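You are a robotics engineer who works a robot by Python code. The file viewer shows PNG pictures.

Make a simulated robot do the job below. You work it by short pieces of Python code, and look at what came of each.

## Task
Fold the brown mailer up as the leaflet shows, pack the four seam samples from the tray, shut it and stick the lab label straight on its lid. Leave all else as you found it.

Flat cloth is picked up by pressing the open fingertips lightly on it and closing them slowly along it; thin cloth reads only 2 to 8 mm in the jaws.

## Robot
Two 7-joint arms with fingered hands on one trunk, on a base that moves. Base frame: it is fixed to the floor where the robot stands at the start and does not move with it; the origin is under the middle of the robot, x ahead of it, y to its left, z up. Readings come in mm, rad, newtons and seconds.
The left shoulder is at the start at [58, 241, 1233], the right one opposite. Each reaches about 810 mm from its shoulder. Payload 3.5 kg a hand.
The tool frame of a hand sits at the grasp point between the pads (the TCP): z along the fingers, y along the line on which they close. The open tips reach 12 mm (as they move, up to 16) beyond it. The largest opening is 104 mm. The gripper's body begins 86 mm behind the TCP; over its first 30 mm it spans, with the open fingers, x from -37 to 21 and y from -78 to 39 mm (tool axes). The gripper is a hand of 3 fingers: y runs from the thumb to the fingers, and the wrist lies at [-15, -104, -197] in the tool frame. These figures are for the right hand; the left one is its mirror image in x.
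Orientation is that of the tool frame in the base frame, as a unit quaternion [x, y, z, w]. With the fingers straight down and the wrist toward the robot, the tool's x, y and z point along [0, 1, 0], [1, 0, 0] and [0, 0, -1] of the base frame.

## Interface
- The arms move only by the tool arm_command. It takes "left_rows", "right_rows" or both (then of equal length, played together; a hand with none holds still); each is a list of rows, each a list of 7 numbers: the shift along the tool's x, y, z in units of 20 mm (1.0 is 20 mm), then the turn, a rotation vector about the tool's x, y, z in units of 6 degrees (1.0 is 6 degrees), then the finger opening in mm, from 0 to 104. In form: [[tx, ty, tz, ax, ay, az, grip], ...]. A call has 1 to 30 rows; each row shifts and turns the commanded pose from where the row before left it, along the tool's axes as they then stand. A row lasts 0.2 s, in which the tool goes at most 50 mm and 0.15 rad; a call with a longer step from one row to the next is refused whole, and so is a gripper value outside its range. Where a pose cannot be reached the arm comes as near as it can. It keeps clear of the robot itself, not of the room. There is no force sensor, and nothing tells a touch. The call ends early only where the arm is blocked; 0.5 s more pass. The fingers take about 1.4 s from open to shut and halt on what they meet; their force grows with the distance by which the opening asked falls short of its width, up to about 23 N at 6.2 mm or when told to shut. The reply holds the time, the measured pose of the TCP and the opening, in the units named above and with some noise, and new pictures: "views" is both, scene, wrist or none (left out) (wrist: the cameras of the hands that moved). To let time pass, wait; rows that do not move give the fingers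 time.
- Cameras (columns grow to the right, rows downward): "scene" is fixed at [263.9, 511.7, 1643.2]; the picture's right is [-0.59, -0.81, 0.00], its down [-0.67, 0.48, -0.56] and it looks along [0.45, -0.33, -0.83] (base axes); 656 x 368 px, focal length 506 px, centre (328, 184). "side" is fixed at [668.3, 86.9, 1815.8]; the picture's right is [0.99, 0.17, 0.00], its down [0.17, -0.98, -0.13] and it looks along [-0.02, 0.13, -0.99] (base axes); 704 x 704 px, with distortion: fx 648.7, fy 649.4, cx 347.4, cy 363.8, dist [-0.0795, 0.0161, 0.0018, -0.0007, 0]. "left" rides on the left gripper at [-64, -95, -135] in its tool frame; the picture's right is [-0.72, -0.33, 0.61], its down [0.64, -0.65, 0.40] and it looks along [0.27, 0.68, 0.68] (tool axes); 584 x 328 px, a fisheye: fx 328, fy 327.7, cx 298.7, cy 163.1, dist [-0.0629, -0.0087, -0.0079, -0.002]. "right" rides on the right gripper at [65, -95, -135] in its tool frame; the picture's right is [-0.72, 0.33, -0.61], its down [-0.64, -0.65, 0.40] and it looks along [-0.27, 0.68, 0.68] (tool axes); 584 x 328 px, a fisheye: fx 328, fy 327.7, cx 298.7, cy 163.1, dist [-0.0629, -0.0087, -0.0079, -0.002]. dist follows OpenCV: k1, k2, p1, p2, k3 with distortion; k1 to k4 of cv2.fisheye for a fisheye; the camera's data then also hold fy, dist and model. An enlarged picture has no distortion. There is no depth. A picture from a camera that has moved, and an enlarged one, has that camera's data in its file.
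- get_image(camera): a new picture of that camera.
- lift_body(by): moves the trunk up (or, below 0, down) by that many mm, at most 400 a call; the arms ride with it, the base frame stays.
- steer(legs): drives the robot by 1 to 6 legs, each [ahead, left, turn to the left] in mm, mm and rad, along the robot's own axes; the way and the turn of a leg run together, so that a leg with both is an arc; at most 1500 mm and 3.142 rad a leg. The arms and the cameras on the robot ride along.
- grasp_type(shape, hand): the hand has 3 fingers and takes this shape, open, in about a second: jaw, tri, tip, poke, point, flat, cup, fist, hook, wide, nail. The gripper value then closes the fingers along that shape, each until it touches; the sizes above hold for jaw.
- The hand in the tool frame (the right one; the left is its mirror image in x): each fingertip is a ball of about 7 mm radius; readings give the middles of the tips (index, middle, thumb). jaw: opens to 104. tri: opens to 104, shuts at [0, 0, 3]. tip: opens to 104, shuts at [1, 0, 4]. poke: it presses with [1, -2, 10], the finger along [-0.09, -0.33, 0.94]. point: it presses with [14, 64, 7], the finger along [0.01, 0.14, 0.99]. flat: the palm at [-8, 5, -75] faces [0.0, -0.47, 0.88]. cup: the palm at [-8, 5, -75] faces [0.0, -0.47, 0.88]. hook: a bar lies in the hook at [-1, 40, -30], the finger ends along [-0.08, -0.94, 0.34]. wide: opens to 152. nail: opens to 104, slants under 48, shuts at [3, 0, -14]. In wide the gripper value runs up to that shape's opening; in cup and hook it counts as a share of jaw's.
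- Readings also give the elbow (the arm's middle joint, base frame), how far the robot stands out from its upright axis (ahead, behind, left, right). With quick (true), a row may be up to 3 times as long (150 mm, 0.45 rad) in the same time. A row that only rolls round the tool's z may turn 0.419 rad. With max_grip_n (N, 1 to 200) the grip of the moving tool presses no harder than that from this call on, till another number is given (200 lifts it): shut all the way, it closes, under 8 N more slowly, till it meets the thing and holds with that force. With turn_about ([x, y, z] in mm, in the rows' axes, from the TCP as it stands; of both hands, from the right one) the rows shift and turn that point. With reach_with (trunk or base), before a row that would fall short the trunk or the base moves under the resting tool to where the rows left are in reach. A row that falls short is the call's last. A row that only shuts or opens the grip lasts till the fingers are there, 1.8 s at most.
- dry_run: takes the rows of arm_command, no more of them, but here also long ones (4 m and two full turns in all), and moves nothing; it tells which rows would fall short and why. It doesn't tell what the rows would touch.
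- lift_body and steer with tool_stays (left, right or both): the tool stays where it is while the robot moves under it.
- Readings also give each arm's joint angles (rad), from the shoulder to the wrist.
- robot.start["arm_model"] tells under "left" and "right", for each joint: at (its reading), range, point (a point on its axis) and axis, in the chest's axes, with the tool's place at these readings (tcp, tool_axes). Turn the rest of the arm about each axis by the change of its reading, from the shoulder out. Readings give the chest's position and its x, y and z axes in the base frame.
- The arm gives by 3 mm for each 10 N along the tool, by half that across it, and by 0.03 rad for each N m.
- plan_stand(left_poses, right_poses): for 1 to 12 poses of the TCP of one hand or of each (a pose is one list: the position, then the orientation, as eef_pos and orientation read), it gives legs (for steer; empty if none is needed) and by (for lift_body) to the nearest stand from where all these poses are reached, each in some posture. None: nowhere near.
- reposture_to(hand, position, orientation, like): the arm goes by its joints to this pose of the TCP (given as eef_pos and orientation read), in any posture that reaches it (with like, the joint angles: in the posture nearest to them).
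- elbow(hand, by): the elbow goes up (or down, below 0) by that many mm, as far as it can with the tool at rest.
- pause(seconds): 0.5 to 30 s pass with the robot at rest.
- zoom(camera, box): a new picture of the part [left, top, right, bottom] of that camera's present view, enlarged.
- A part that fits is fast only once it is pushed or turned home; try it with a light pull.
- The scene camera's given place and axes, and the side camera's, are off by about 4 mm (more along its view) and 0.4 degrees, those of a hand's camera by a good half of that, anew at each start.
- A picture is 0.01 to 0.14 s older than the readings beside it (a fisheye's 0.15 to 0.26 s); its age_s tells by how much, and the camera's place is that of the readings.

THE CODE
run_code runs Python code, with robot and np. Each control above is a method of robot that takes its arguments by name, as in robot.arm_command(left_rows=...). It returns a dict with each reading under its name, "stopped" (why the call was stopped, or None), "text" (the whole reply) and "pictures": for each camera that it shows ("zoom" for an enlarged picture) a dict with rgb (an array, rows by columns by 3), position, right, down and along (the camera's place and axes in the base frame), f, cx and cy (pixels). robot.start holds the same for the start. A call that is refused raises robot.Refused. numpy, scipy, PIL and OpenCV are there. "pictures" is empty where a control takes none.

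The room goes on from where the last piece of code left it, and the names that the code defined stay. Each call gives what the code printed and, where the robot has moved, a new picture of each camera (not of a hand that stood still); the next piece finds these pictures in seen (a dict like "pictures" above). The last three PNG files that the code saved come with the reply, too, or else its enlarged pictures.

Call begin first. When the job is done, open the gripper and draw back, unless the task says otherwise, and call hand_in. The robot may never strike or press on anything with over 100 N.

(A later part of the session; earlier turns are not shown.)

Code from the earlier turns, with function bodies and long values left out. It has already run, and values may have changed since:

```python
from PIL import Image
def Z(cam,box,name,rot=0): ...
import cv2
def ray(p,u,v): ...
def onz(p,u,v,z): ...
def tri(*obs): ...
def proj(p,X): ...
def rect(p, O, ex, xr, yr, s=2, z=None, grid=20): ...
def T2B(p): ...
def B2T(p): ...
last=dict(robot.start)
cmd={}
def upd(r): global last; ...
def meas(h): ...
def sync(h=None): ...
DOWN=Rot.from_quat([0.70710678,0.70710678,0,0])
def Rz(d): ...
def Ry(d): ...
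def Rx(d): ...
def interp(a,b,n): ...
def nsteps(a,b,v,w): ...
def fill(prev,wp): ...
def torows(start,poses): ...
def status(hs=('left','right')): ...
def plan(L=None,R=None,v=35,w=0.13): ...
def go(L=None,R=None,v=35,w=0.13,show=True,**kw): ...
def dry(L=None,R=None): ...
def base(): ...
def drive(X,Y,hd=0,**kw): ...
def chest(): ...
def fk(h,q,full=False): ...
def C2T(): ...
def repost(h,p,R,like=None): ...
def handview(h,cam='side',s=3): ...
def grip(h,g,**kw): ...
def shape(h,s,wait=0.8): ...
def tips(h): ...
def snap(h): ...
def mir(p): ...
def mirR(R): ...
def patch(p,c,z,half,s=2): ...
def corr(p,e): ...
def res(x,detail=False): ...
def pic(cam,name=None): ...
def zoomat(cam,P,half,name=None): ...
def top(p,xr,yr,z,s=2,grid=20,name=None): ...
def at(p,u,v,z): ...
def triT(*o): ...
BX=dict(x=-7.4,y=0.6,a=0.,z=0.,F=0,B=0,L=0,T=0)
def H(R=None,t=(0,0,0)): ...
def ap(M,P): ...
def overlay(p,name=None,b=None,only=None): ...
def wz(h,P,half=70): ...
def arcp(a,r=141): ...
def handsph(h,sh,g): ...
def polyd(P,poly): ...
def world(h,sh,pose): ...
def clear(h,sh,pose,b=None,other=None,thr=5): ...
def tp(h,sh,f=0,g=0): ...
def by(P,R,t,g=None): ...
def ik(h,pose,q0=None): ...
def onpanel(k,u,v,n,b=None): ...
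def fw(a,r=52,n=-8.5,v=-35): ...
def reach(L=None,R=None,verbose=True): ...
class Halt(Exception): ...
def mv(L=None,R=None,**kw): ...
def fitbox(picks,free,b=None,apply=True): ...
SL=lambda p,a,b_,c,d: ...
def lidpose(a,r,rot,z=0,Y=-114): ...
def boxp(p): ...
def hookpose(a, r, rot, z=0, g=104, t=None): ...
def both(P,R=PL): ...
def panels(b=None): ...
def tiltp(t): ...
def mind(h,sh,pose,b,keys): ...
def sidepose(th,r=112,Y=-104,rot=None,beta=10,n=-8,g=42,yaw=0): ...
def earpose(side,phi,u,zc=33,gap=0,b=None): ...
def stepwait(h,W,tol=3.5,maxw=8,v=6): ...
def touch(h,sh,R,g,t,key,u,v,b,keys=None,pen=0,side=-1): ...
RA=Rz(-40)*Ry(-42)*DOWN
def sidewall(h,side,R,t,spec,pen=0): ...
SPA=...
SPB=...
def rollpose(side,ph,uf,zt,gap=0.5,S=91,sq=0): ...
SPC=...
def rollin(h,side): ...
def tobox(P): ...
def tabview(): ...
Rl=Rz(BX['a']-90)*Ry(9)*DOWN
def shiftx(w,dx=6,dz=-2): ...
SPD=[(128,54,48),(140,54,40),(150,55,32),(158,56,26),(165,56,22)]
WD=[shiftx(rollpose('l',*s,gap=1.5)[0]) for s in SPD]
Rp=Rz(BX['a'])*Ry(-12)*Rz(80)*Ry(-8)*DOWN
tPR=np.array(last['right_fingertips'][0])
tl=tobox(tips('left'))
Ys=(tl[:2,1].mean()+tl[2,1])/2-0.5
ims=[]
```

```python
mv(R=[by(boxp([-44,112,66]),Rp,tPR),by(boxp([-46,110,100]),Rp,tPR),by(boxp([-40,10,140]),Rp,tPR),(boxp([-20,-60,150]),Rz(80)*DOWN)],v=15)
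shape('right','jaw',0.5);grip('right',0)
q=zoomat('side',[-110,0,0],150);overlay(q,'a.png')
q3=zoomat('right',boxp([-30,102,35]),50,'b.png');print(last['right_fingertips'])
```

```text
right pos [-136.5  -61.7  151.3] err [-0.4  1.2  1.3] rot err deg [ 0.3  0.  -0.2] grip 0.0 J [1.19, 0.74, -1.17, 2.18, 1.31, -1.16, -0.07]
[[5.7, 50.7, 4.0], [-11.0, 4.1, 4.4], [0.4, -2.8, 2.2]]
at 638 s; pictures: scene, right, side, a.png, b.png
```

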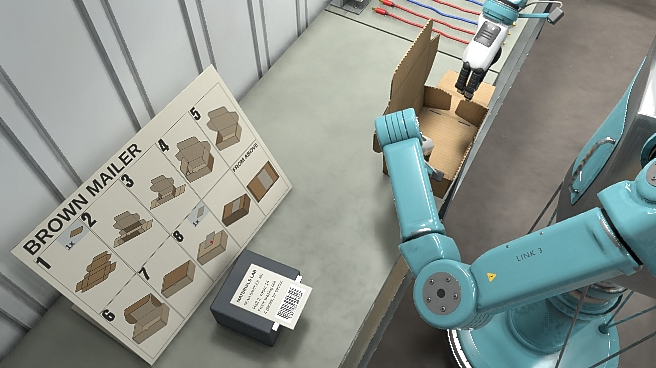

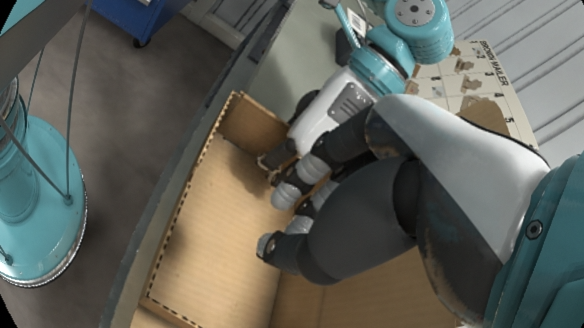

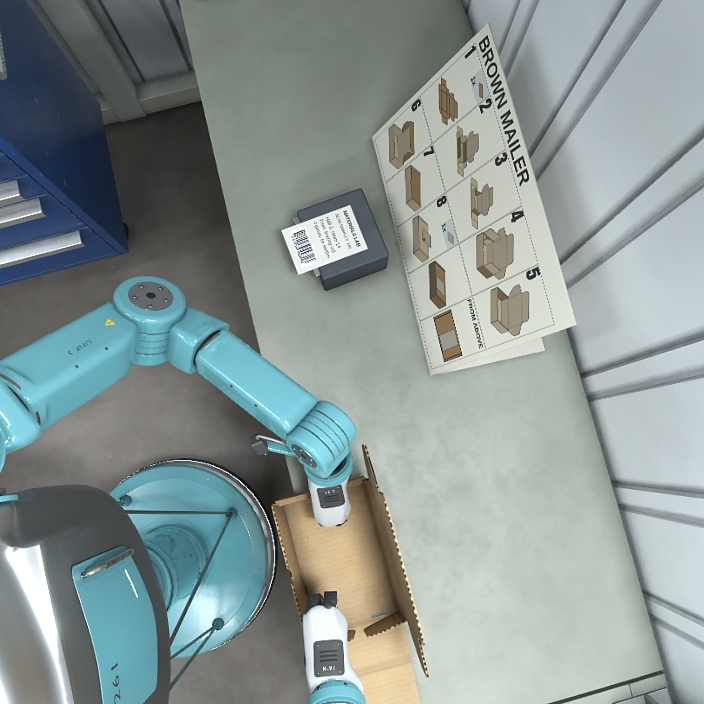

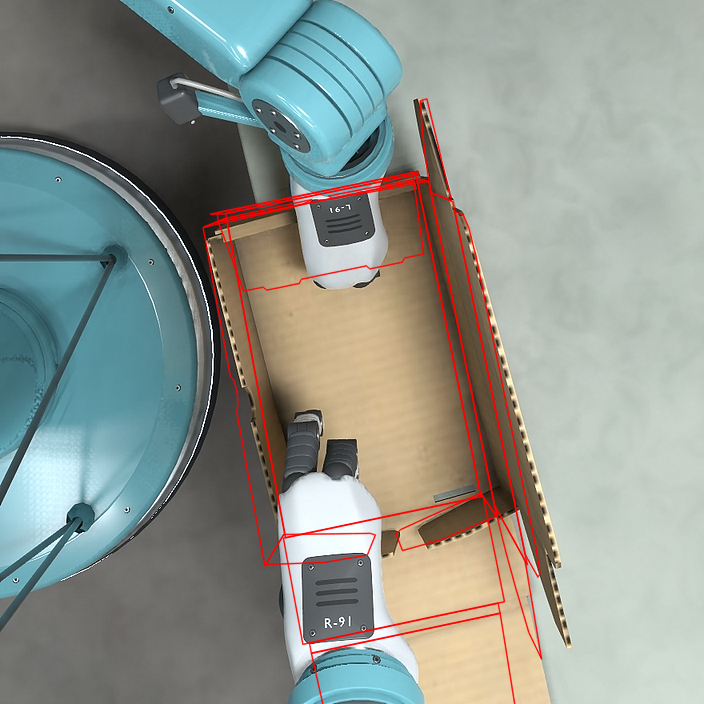

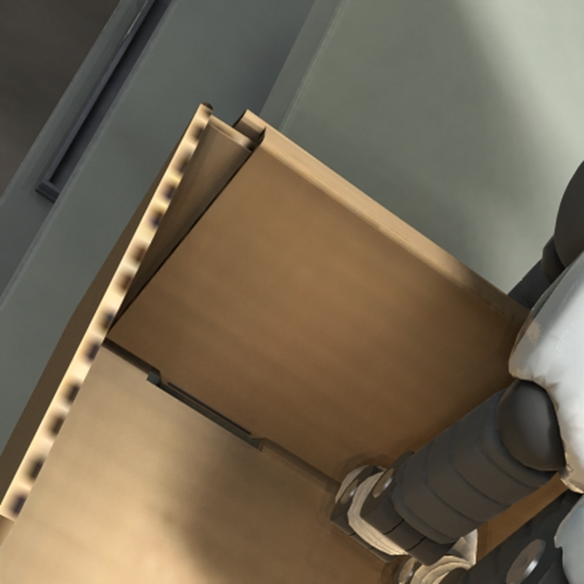

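```python
BX.update(Sl=90,Pl=75,Il=105,a=2)
fitbox([(q,'base',(35.1,-102.2,.7),(455,494)),(q,'B',(68,-105.5),(516,509)),(q,'F',(68,-105.5),(209,240)),(q,'B',(68,105.5),(428,178)),(q3,'base',(-49.1,99.9,.7),(147,380)),(q3,'base',(-21.1,99.9,.7),(262,450)),(q,'F',(68,-11),(243,386)),(q,'F',(68,11),(252,420))],['x','y','a','F','B'])
# look at the front end of the double wall with the right camera
def lookpose(h,camP,target,roll_ref):
    c=np.array([65 if h=='right' else -64,-95,-135.]);d=np.array([-0.27 if h=='right' else 0.27,0.68,0.68])
    return c,d
mv(R=[(boxp([-100,40,20]),Rz(55)*Ry(-35)*DOWN,0)] if False else [(boxp([-60,-60,150]),Rz(60)*DOWN,0)])
q4=zoomat('left',boxp([-62,104,66]),22,'a.png')
q5=zoomat('right',boxp([-60,104,66]),22,'b.png');print(last['right_fingertips'])
overlay(q4,'a.png',only=['Sl','Pl','Il','FEl']);overlay(q5,'b.png',only=['Sl','Pl','Il','FEl']);
```

```text
{'x': -103.5, 'y': -9.0, 'a': 0.7, 'F': 81.8, 'B': 87.2} res [ 2.  1.  1.  3. -1.  1.  0.  3.  1. -4.  1. -2.  1.  2.  1.  3.]
right pos [-162.3  -67.5  150.7] err [0.5 2.2 0.7] rot err deg [ 0.3 -0.2 -0.1] grip 0.1 J [1.14, 0.78, -1.19, 2.42, 0.97, -1.25, 0.48]
[[6.3, 4.1, 4.5], [-10.3, 3.5, 3.8], [0.1, -7.5, 2.4]]
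at 639 s; pictures: scene, right, side, a.png, b.png
```

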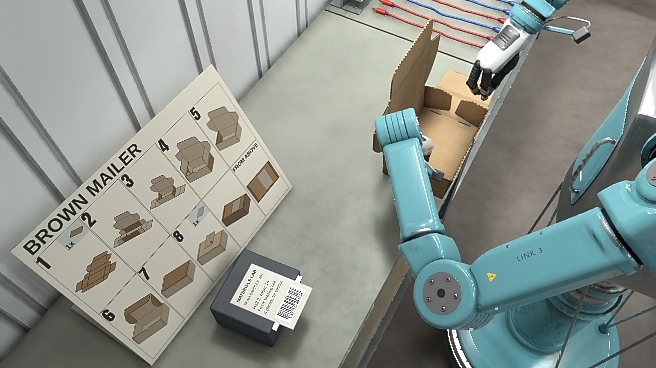

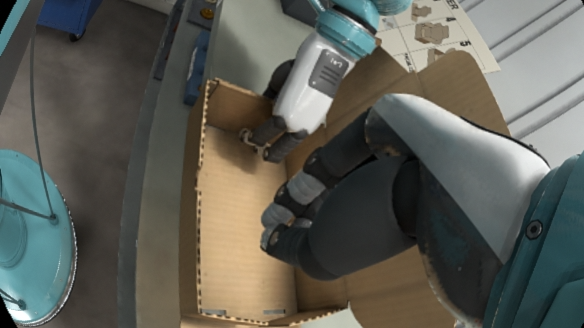

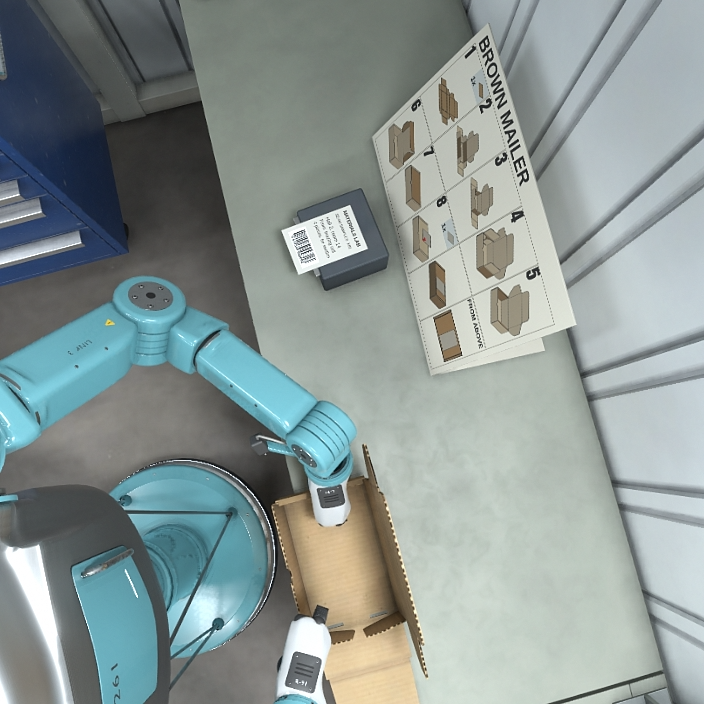

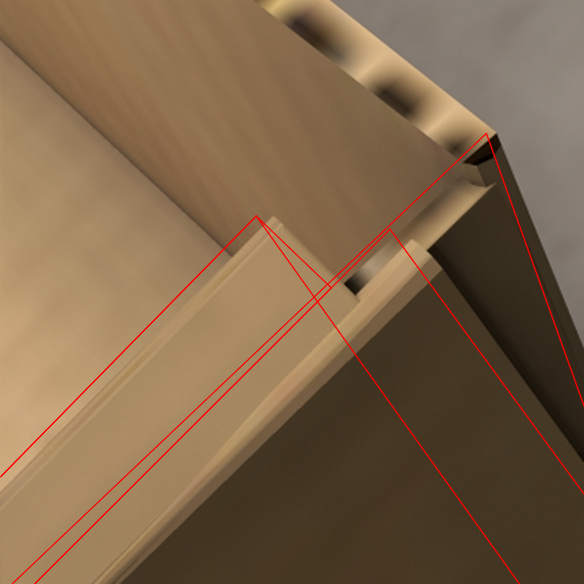

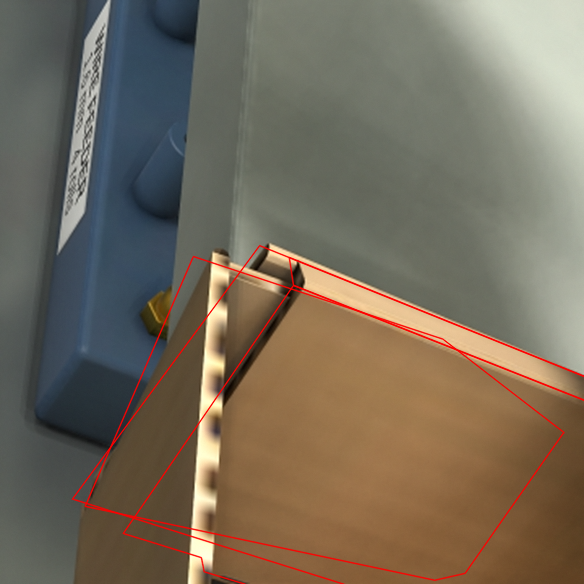

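```python
BX.update(Pl=70,Il=110)
shape('right','poke',1.5);tPR=np.array(last['right_fingertips'][0])
Rp=Rz(BX['a'])*Ry(-8)*Rz(68)*Ry(-24)*DOWN
hy=Rp.apply([0,1,0]);hy[2]=0;hy/=np.linalg.norm(hy)
pl=(*meas('left'),10.)
def pressp(d,X=-42,Y=102.3,k=0.5): return by(boxp([X,Y,79.5-d])-hy*k*max(0,d),Rp,tPR,0)
print(clear('right','poke',pressp(0),None,('jaw',pl),thr=8))
mv(R=[by(boxp([-44,40,120]),Rp,tPR),pressp(-15),pressp(-3)],v=14)
ims=[]
def shot(): ims.append(np.hstack([cv2.resize(zoomat('right',boxp([-30,102,3]),18)['rgb'],(300,300)),cv2.resize(zoomat('left',boxp([-50,104,70]),45)['rgb'],(300,300))]))
def rep(s): print(s,tobox(tips('right')[0]),np.degrees((meas('right')[1]*Rp.inv()).as_rotvec()),last['left_grip_width'])
shot();rep(-3)
for d in (4,10):
    mv(R=[pressp(d)],v=2,show=False);rep(d);shot()
grip('left',16);upd(robot.pause(seconds=0.7));rep('16');shot()
Image.fromarray(np.vstack([np.hstack(ims[:2]),np.hstack(ims[2:])])).save('a.png')
```

```text
FEl-I3 5.1; Sl-I3 4.4; Pl-I3 1.2; Il-I3 1.2; hands M1-palm 6.1
right pos [-145.7   92.6   87. ] err [0.6 1.3 0.9] rot err deg [ 0.  -0.2  0. ] grip 0.1 J [0.77, 0.45, -1.29, 2.09, 0.33, -0.72, 0.3]
-3 [-41.3 103.6  83.4] [ 0.  -0.2  0. ] 11.4
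4 [-43.  103.3  79.3] [ 0.1 -0.3  0.2] 11.3
10 [-43.2 101.9  75.9] [ 0.5 -0.7  0. ] 10.5
16 [-44.  100.5  75.7] [ 0.5 -0.6  0.1] 15.2
at 650 s; pictures: scene, right, left, side, a.png
```

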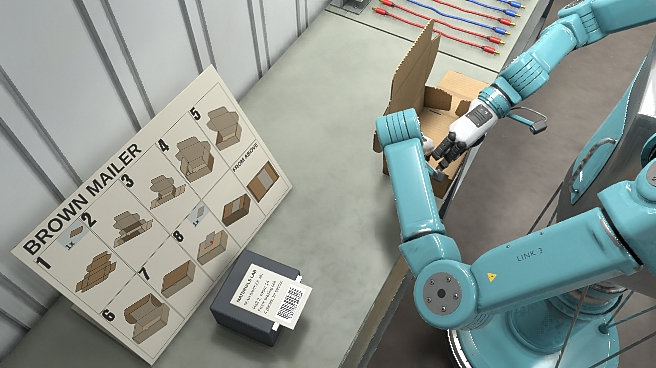

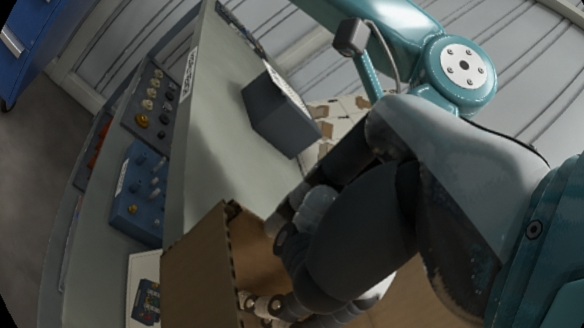

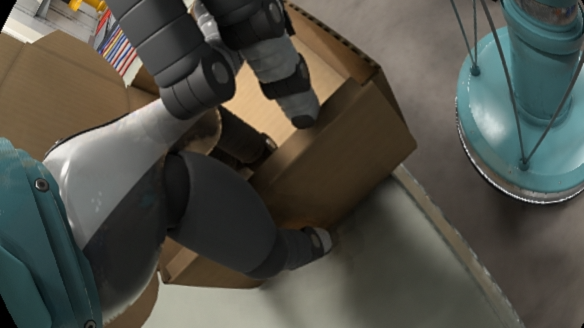

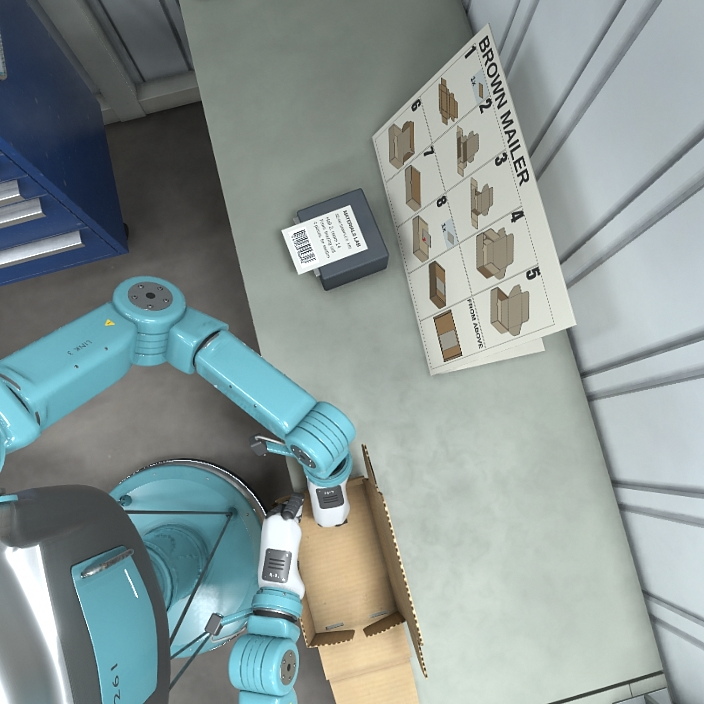

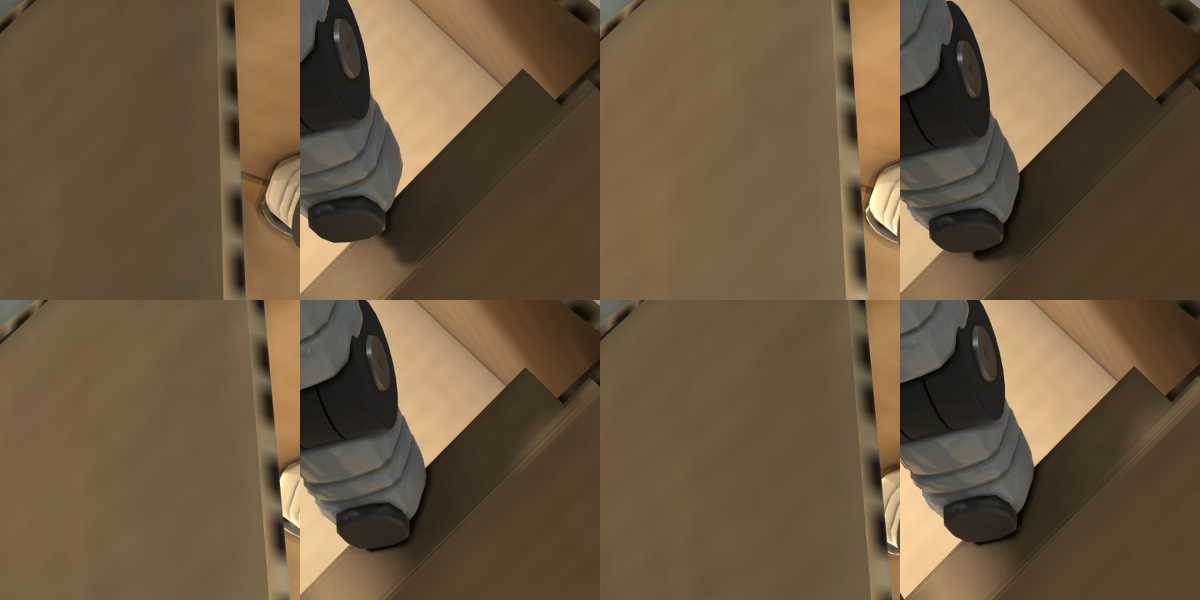

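```python
qs=[zoomat('left',boxp([-62,104,68]),24)]
for P in (70,80,90):
    b=dict(BX,Pl=P,Il=180-P);print(P,proj(qs[0],T2B(onpanel('Pl',6.5,63.8,-.75,b)))[0]-proj(qs[0],T2B(onpanel('Pl',0,63.8,-.75,b)))[0])
for d in (15,20):
    mv(R=[pressp(d,k=0.45)],v=2,show=False);rep(d);qs.append(zoomat('left',boxp([-62,104,68]),24))
Image.fromarray(np.hstack([x['rgb'] for x in qs])).save('a.png')
```

```text
70 [-77.8 -76.4]
80 [-72.  -68.9]
90 [-64.1 -59.4]
15 [-44.5 100.2  76.4] [ 1.1 -0.7  0.1] 17.7
20 [-45.3 101.1  75.7] [ 1.5 -0.8  0.3] 16.5
at 652 s; pictures: scene, side, a.png
```

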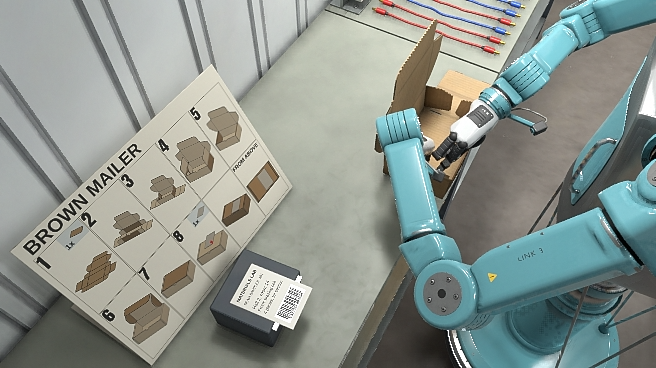

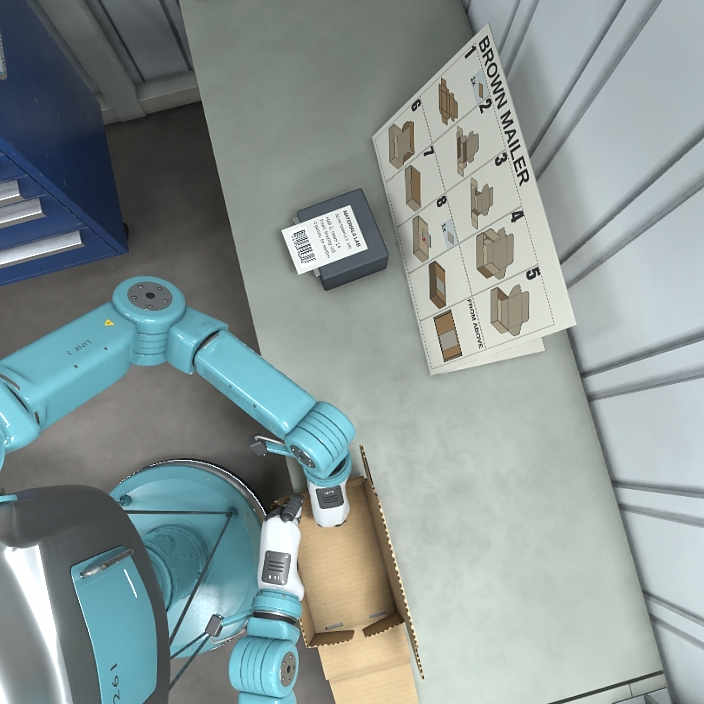

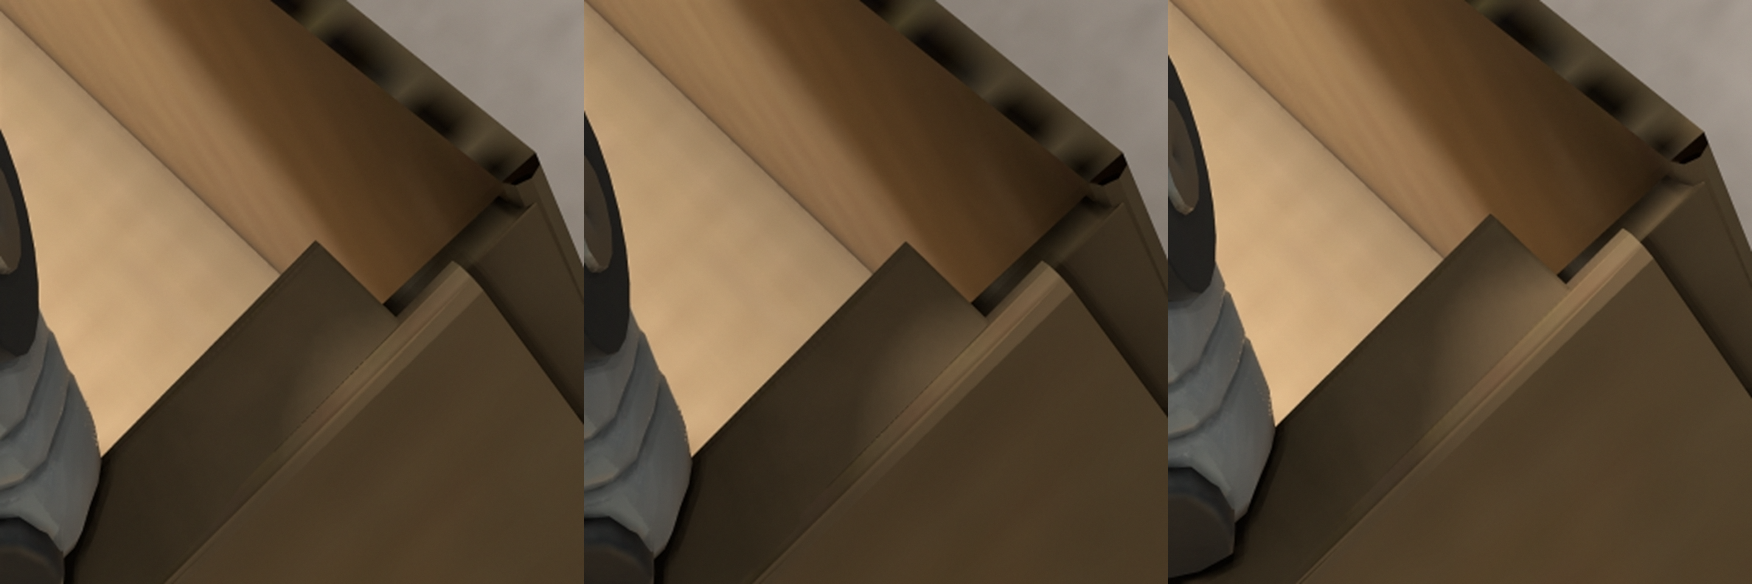

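```python
grip('left',24);upd(robot.pause(seconds=0.7));qs=[zoomat('left',boxp([-62,104,68]),24)]
for d in (10,3,-6):
    mv(R=[pressp(d,k=0.45)],v=2,show=False);rep(d)
qs.append(zoomat('left',boxp([-62,104,68]),24))
mv(R=[by(boxp([-44,40,120]),Rp,tPR),(boxp([-20,-60,150]),Rz(80)*DOWN)],v=15)
qs.append(zoomat('right',boxp([-30,102,25]),45))
Image.fromarray(np.hstack([x['rgb'] for x in qs])).save('a.png')
```

```text
10 [-43.1 100.6  75.7] [ 0.6 -0.4  0.1] 24.2
3 [-42.9 103.4  78.1] [-0.  -0.2  0. ] 24.3
-6 [-43.3 104.3  89.4] [ 0.  -0.2  0. ] 25.4
right pos [-123.   -67.9  151.1] err [-0.3  1.3  1.1] rot err deg [ 0.3 -0.1  0. ] grip 0.1 J [1.36, 0.79, -1.35, 2.13, 1.4, -1.02, -0.1]
at 661 s; pictures: scene, right, left, side, a.png
```

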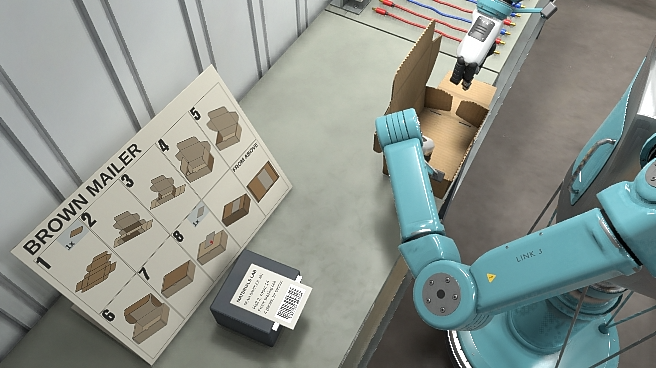

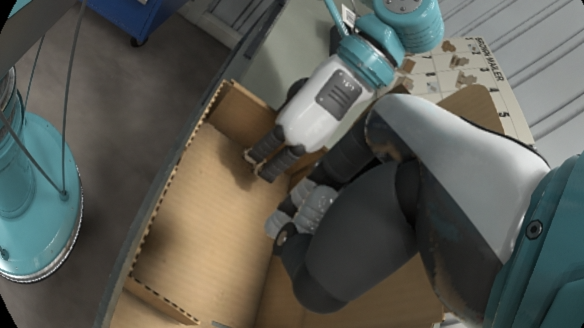

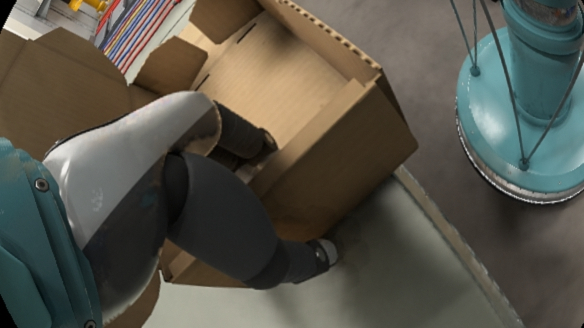

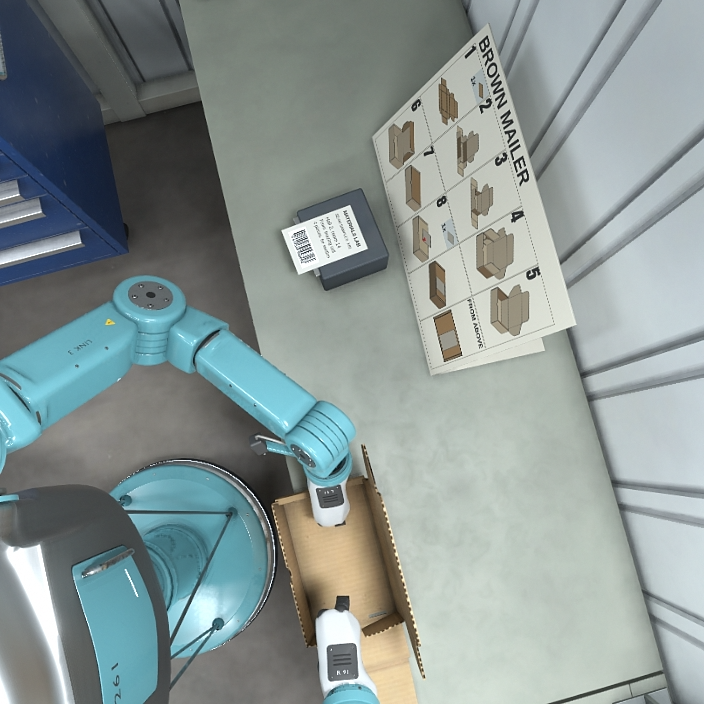

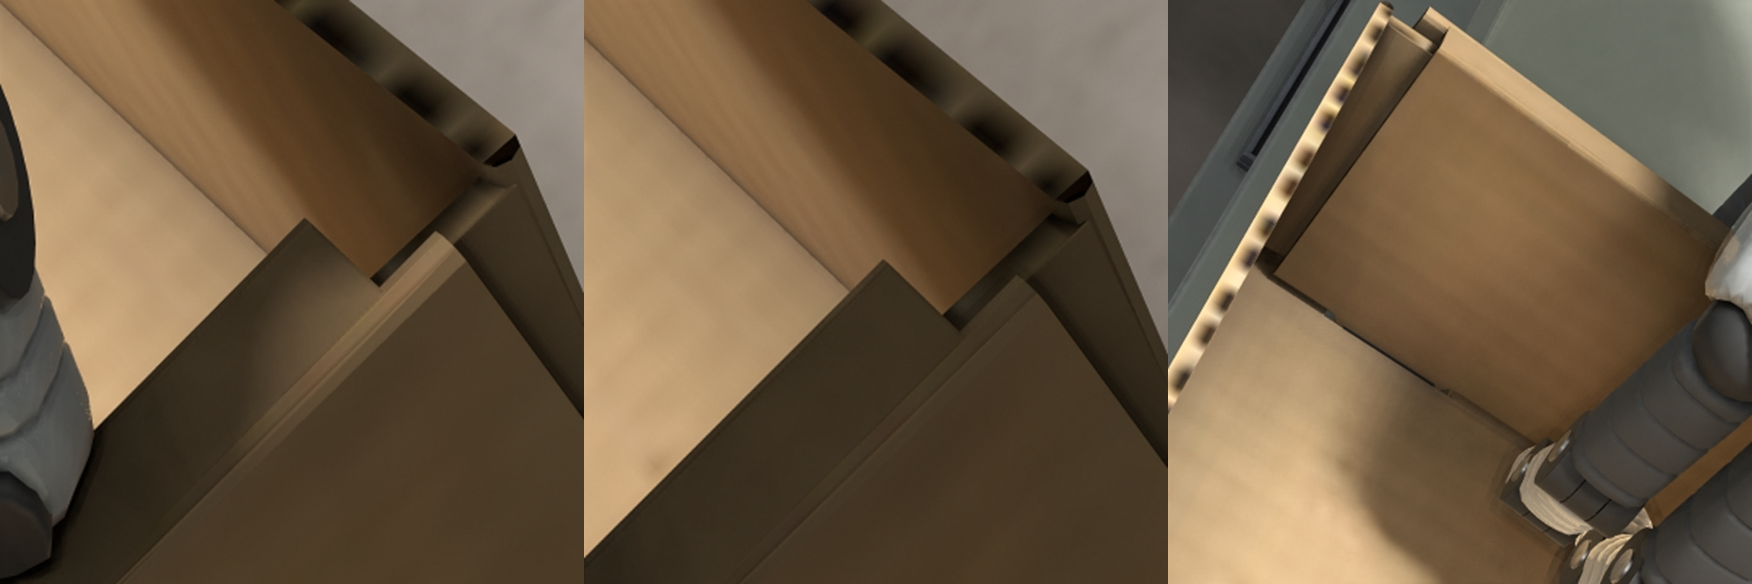

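```python
grip('left',40);upd(robot.pause(seconds=0.5))
p=cmd['left'][0]
mv(L=[(p+[0,0,90],None),(boxp([-20,220,140]),Rz(-80)*Ry(-10)*DOWN)],v=12)
upd(robot.pause(seconds=2))
BX.update(Pl=80,Il=100)
q3=zoomat('right',boxp([0,102,25]),70,'a.png')
q=zoomat('side',[-105,0,0],150);overlay(q,'b.png')
q4=zoomat('side',boxp([0,102,30]),58,'c.png');
```

```text
left pos [-125.6  210.7  142.6] err [ 0.6 -0.1  2.6] rot err deg [-0.1  0.  -0.3] grip 40.5 J [0.51, 1.06, -0.4, 2.09, 1.71, -1.2, -0.78]
at 669 s; pictures: scene, left, side, a.png, b.png, c.png
```

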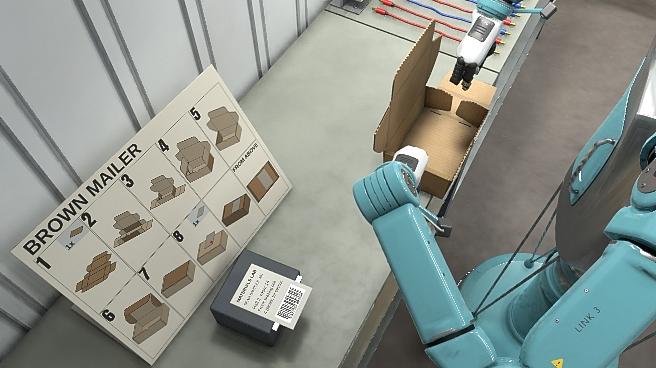

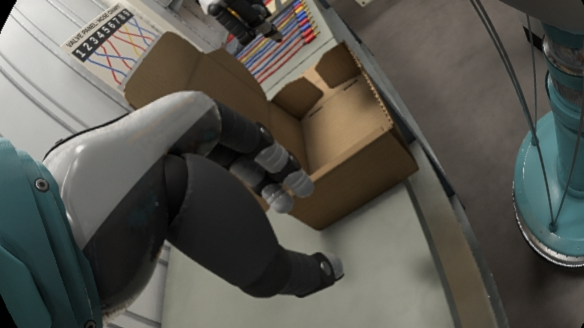

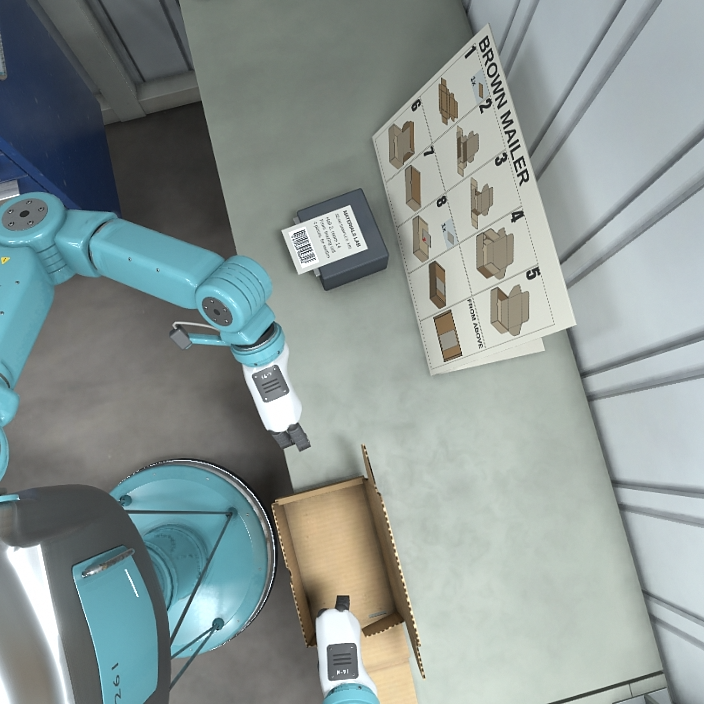

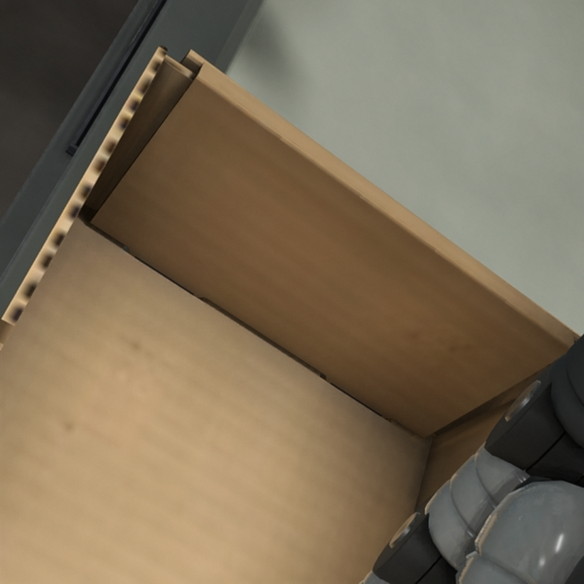

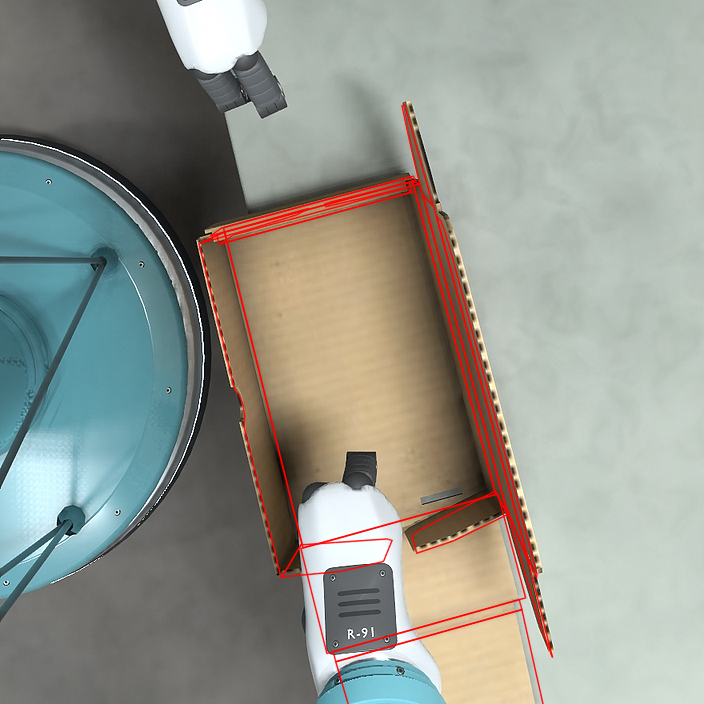

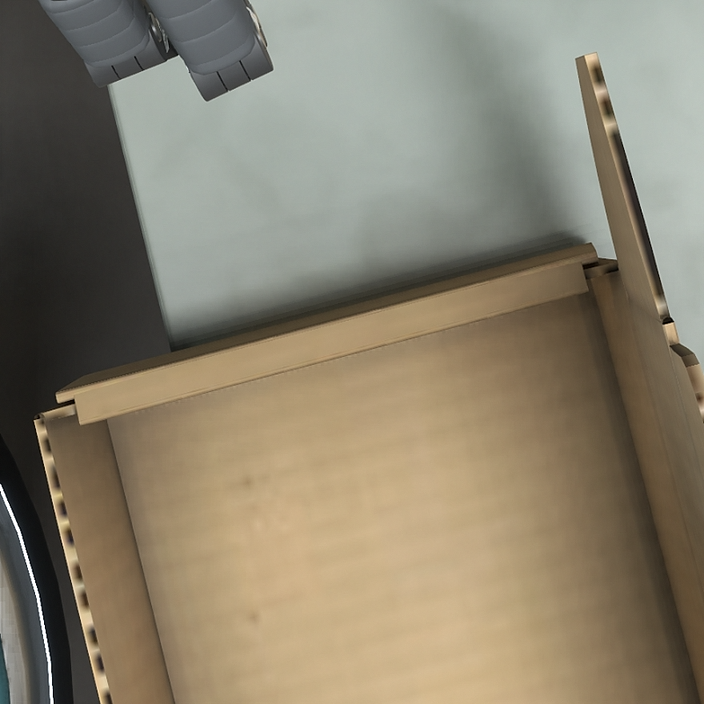

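```python
mv(R=[([-120,-300,170],Rz(70)*DOWN)],v=30)
shape('right','point',0);shape('left','jaw',0.5)
RD=Ry(8)*Rz(-87)*DOWN;tmid=np.array([-3,0,3])
mv(L=[by([-125,20,130],RD,tmid,100),by([-135,-8,100],RD,tmid),by([-140,-8,15],RD,tmid)],v=25)
mv(L=[by([-175,-8,15],RD,tmid)],v=5)
mv(L=[by([-150,-8,18],RD,tmid),([-113,34,30],Rz(-90)*DOWN,70)],v=12)
q=zoomat('side',[-115,-40,0],160);overlay(q,'a.png',dict(BX,x=-115,a=0));
```

```text
right pos [-119.6 -299.1  170.9] err [0.4 0.9 0.9] rot err deg [ 0.2 -0.1  0. ] grip 0.1 J [1.24, 1.46, -1.18, 2.08, 1.91, -1.01, -0.74]
left pos [-136.6   -6.3   20. ] err [0.  1.5 2.4] rot err deg [-0.   0.2  0. ] grip 95.7 J [0.79, 0.37, -1.01, 1.74, 1.16, -1.26, -0.47]
left pos [-171.    -5.9   20.3] err [0.6 1.9 2.7] rot err deg [-0.   0.1  0. ] grip 95.7 J [0.74, 0.41, -1.03, 1.87, 1.1, -1.26, -0.39]
left pos [-112.5   35.4   32.8] err [0.5 1.4 2.8] rot err deg [-0.2  0.  -0.1] grip 70.3 J [0.8, 0.49, -0.97, 1.82, 1.18, -1.24, -0.6]
at 681 s; pictures: scene, right, left, side, a.png
```

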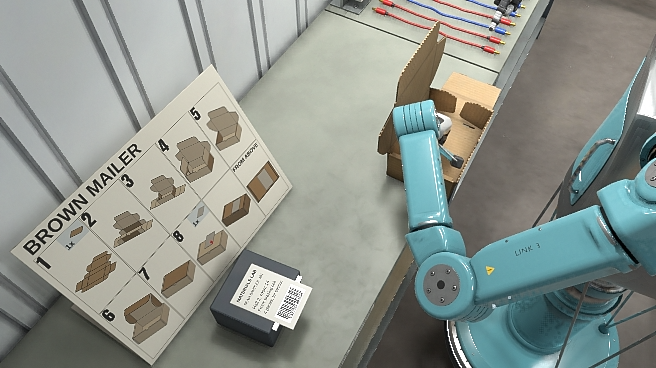

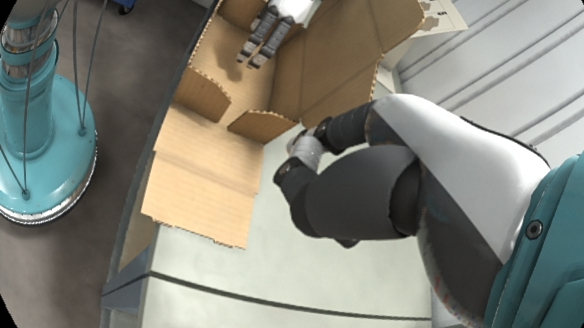

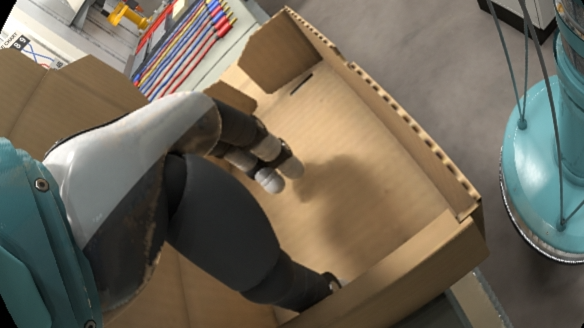

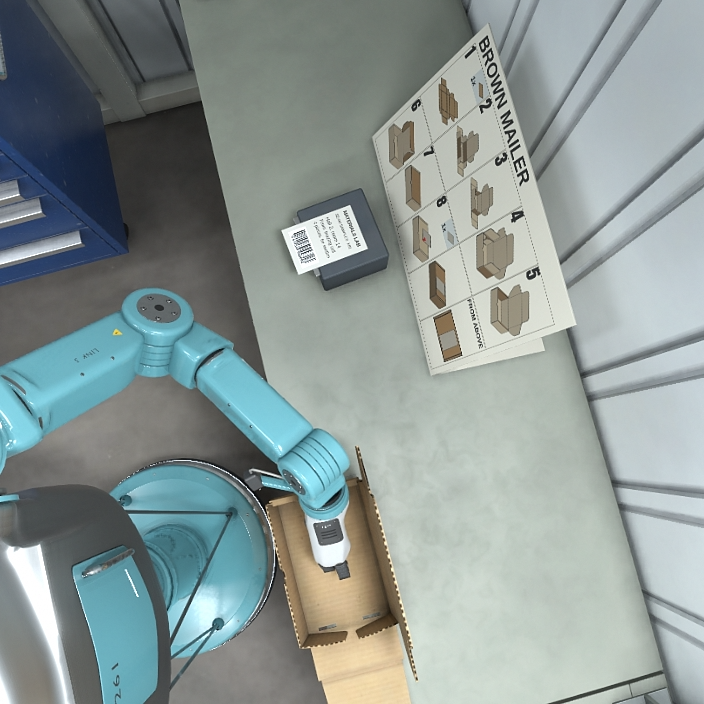

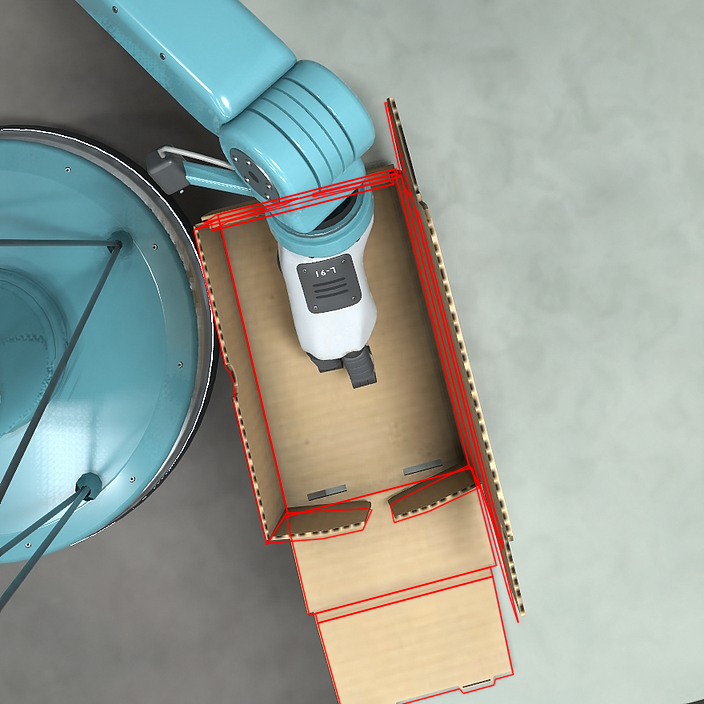

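```python
BX.update(x=-115,a=0)
fitbox(SL(q,None,None,(327,493),(422,468))+[(q,'F',(68,-105.5),(197,226)),(q,'F',(68,105.5),(269,540)),(q,'B',(68,-105.5),(480,484)),(q,'LFl',(58.5,-102),(389,98)),(q,'LFr',(58.5,102),(523,613)),(q,'Ir',(66.5,61,.7),(512,674))],['x','y','a','F','B','L'])
holdL=(boxp([2,40,0]),Rz(BX['a']-90)*DOWN,70.)
mv(L=[(boxp([2,40,24]),holdL[1]),holdL],v=6)
tR=np.array(last['right_fingertips'][0]);print(tR)
RAr=mirR(RA)
WA=sidewall('right','r',RAr,tR,SPA)
hL=('jaw',(*meas('left'),70.))
for s,w in zip(SPA,WA): print(s[0],clear('right','point',w,dict(BX,Sr=s[0]),hL,thr=5))
p=WA[0][0]
mv(R=[([-190,-270,90],RAr),(p+[-40,-20,70],RAr),(p+[-35,0,-5],RAr),(p+[0,0,-5],RAr)],v=22)
mv(R=WA[:4],v=6)
q=zoomat('side',[-115,-80,0],120);overlay(q,'a.png',dict(BX,Sr=40));
```

```text
{'x': -116.3, 'y': -7.0, 'a': 0.2, 'F': 85.3, 'B': 85.6, 'L': 1.8} res [-0.  0.  0. -0. -1.  0.  1.  0.  0.  0.  1. -1. -0.  3. -1. -3.]
left pos [-113.6   31.7   13.2] err [ 0.8 -1.3 13.2] rot err deg [-0.3 -0.2 -0.3] grip 68.8 J [0.78, 0.48, -0.99, 1.78, 1.16, -1.19, -0.64]
[12.5 59.4  3.6]
0 Sr-I2 0.0; Pr-I2 3.6
10 Sr-I2 0.0; Pr-I2 2.4; Ir-I2 4.3
25 Sr-I2 0.1; Pr-I2 1.1; Ir-I2 1.8
40 Sr-I2 0.2; Pr-I2 0.1; Ir-I2 0.6
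55 Sr-I3 0.1; Pr-I2 0.1; Ir-I2 0.9
70 Sr-I3 0.1; Pr-I3 2.5; Ir-I2 4.1
82 Sr-I3 0.1; Pr-I3 3.5
90 FEr-I3 -0.9; Sr-I3 0.1; Pr-I3 4.1
right pos [-202.4 -208.5  -65.2] err [0.9 0.7 2.4] rot err deg [-0.1 -0.2  0. ] grip 0.1 J [-0.48, 0.24, 0.15, 1.74, 2.02, -0.8, -1.97]
right pos [-198.4 -206.6  -12.2] err [-0.   0.3  1.7] rot err deg [ 0.  -0.2  0.1] grip 96.2 J [-0.56, 0.33, 0.14, 1.97, 1.97, -0.68, -1.79]
at 691 s; pictures: scene, right, left, side, a.png
```

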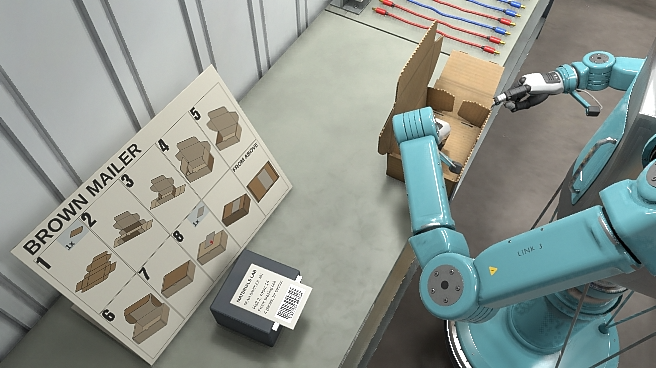

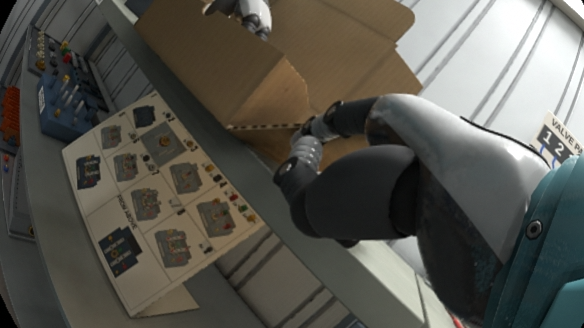

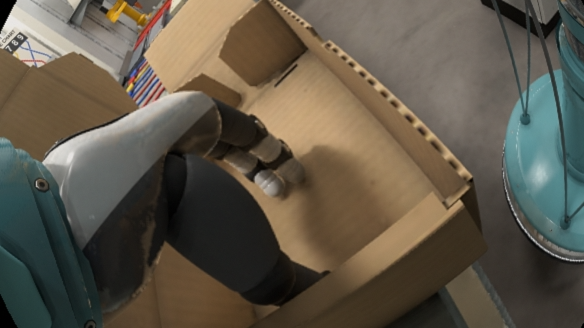

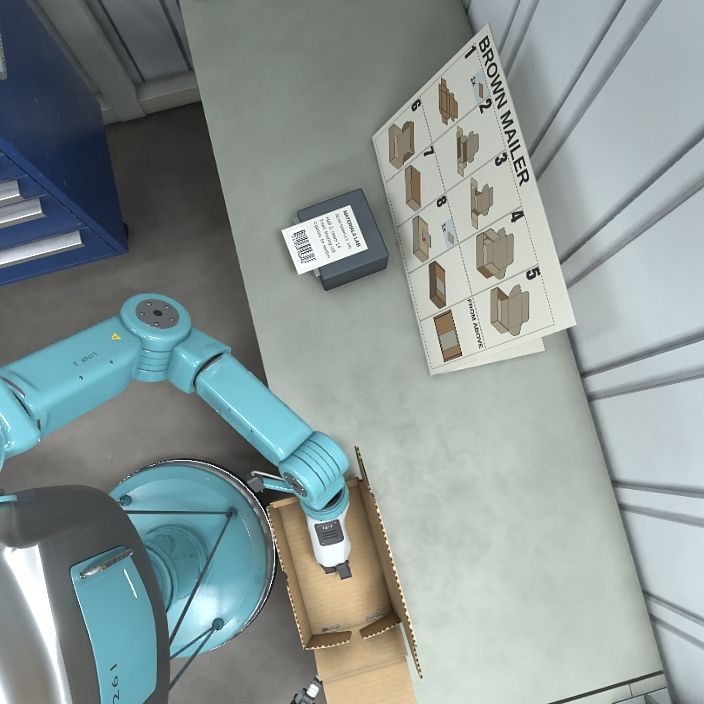

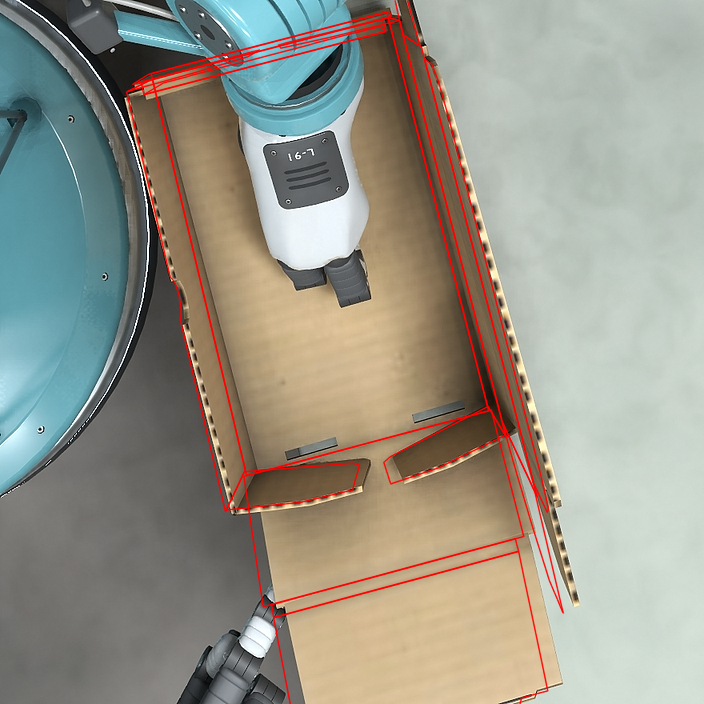

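```python
import inspect
status()
print(BX)
print(SPA,SPB,SPC,SPD)
```

```text
left pos [-111.9   31.    15.1] err [ 2.5 -2.  15.1] rot err deg [-0.4 -0.3 -0.1] grip 67.3 J [0.77, 0.48, -0.99, 1.77, 1.15, -1.19, -0.64]
right pos [-198.4 -206.6  -12.2] err [-0.   0.3  1.7] rot err deg [ 0.  -0.2  0.1] grip 96.2 J [-0.56, 0.33, 0.14, 1.97, 1.97, -0.68, -1.79]
{'x': -116.3, 'y': -7.0, 'a': 0.2, 'z': 0.0, 'F': 85.3, 'B': 85.6, 'L': 1.8, 'T': 0, 'FEl': 89, 'BEl': 89, 'Sl': 90, 'Pl': 80, 'Il': 100, 'LFl': 0, 'FEr': 81.2, 'BEr': 79.3, 'Sr': 0, 'Pr': 0, 'Ir': 0, 'LFr': 0, 'tilt': 0}
[(0, 0, 'S', 54, 60), (10, 0, 'S', 54, 59), (25, 0, 'S', 54, 57), (40, 0, 'S', 54, 55), (55, 0, 'S', 54, 53), (70, 0, 'S', 54, 50), (82, 0, 'S', 54, 48), (90, 0, 'S', 54, 46)] [(50, 0, 'I', 50, 0), (62, 0, 'I', 50, 0), (72, 6, 'I', 50, 0), (82, 12, 'I', 50, 0), (91, 20, 'I', 50, 0), (91, 35, 'I', 50, 0), (91, 50, 'I', 50, 0), (91, 65, 'I', 50, 0), (91, 80, 'I', 50, 0)] [(60, 48, 60), (75, 48, 60), (90, 48, 58), (105, 48, 54), (120, 48, 48), (135, 47, 42), (150, 46, 36), (162, 45, 32), (172, 45, 29), (179, 45, 28)] [(128, 54, 48), (140, 54, 40), (150, 55, 32), (158, 56, 26), (165, 56, 22)]
at 691 s; pictures: none, as the robot has not moved
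```

```python
q=zoomat('side',boxp([10,-40,0]),80,'a.png')
overlay(q,'b.png')
print(WA[3],WA[4])
p=pic('right');Image.fromarray(p['rgb']).save('c.png')
```

```text
(array([-198.4, -206.9,  -13.9]), Rotation.from_matrix(array([[-0.6,  0.6,  0.5],
                            [ 0.8,  0.5,  0.4],
                            [ 0. ,  0.7, -0.7]])), 104) (array([-196.4, -195.8,    1.2]), Rotation.from_matrix(array([[-0.6,  0.6,  0.5],
                            [ 0.8,  0.5,  0.4],
                            [ 0. ,  0.7, -0.7]])), 104)
at 691 s; pictures: a.png, b.png, c.png
```

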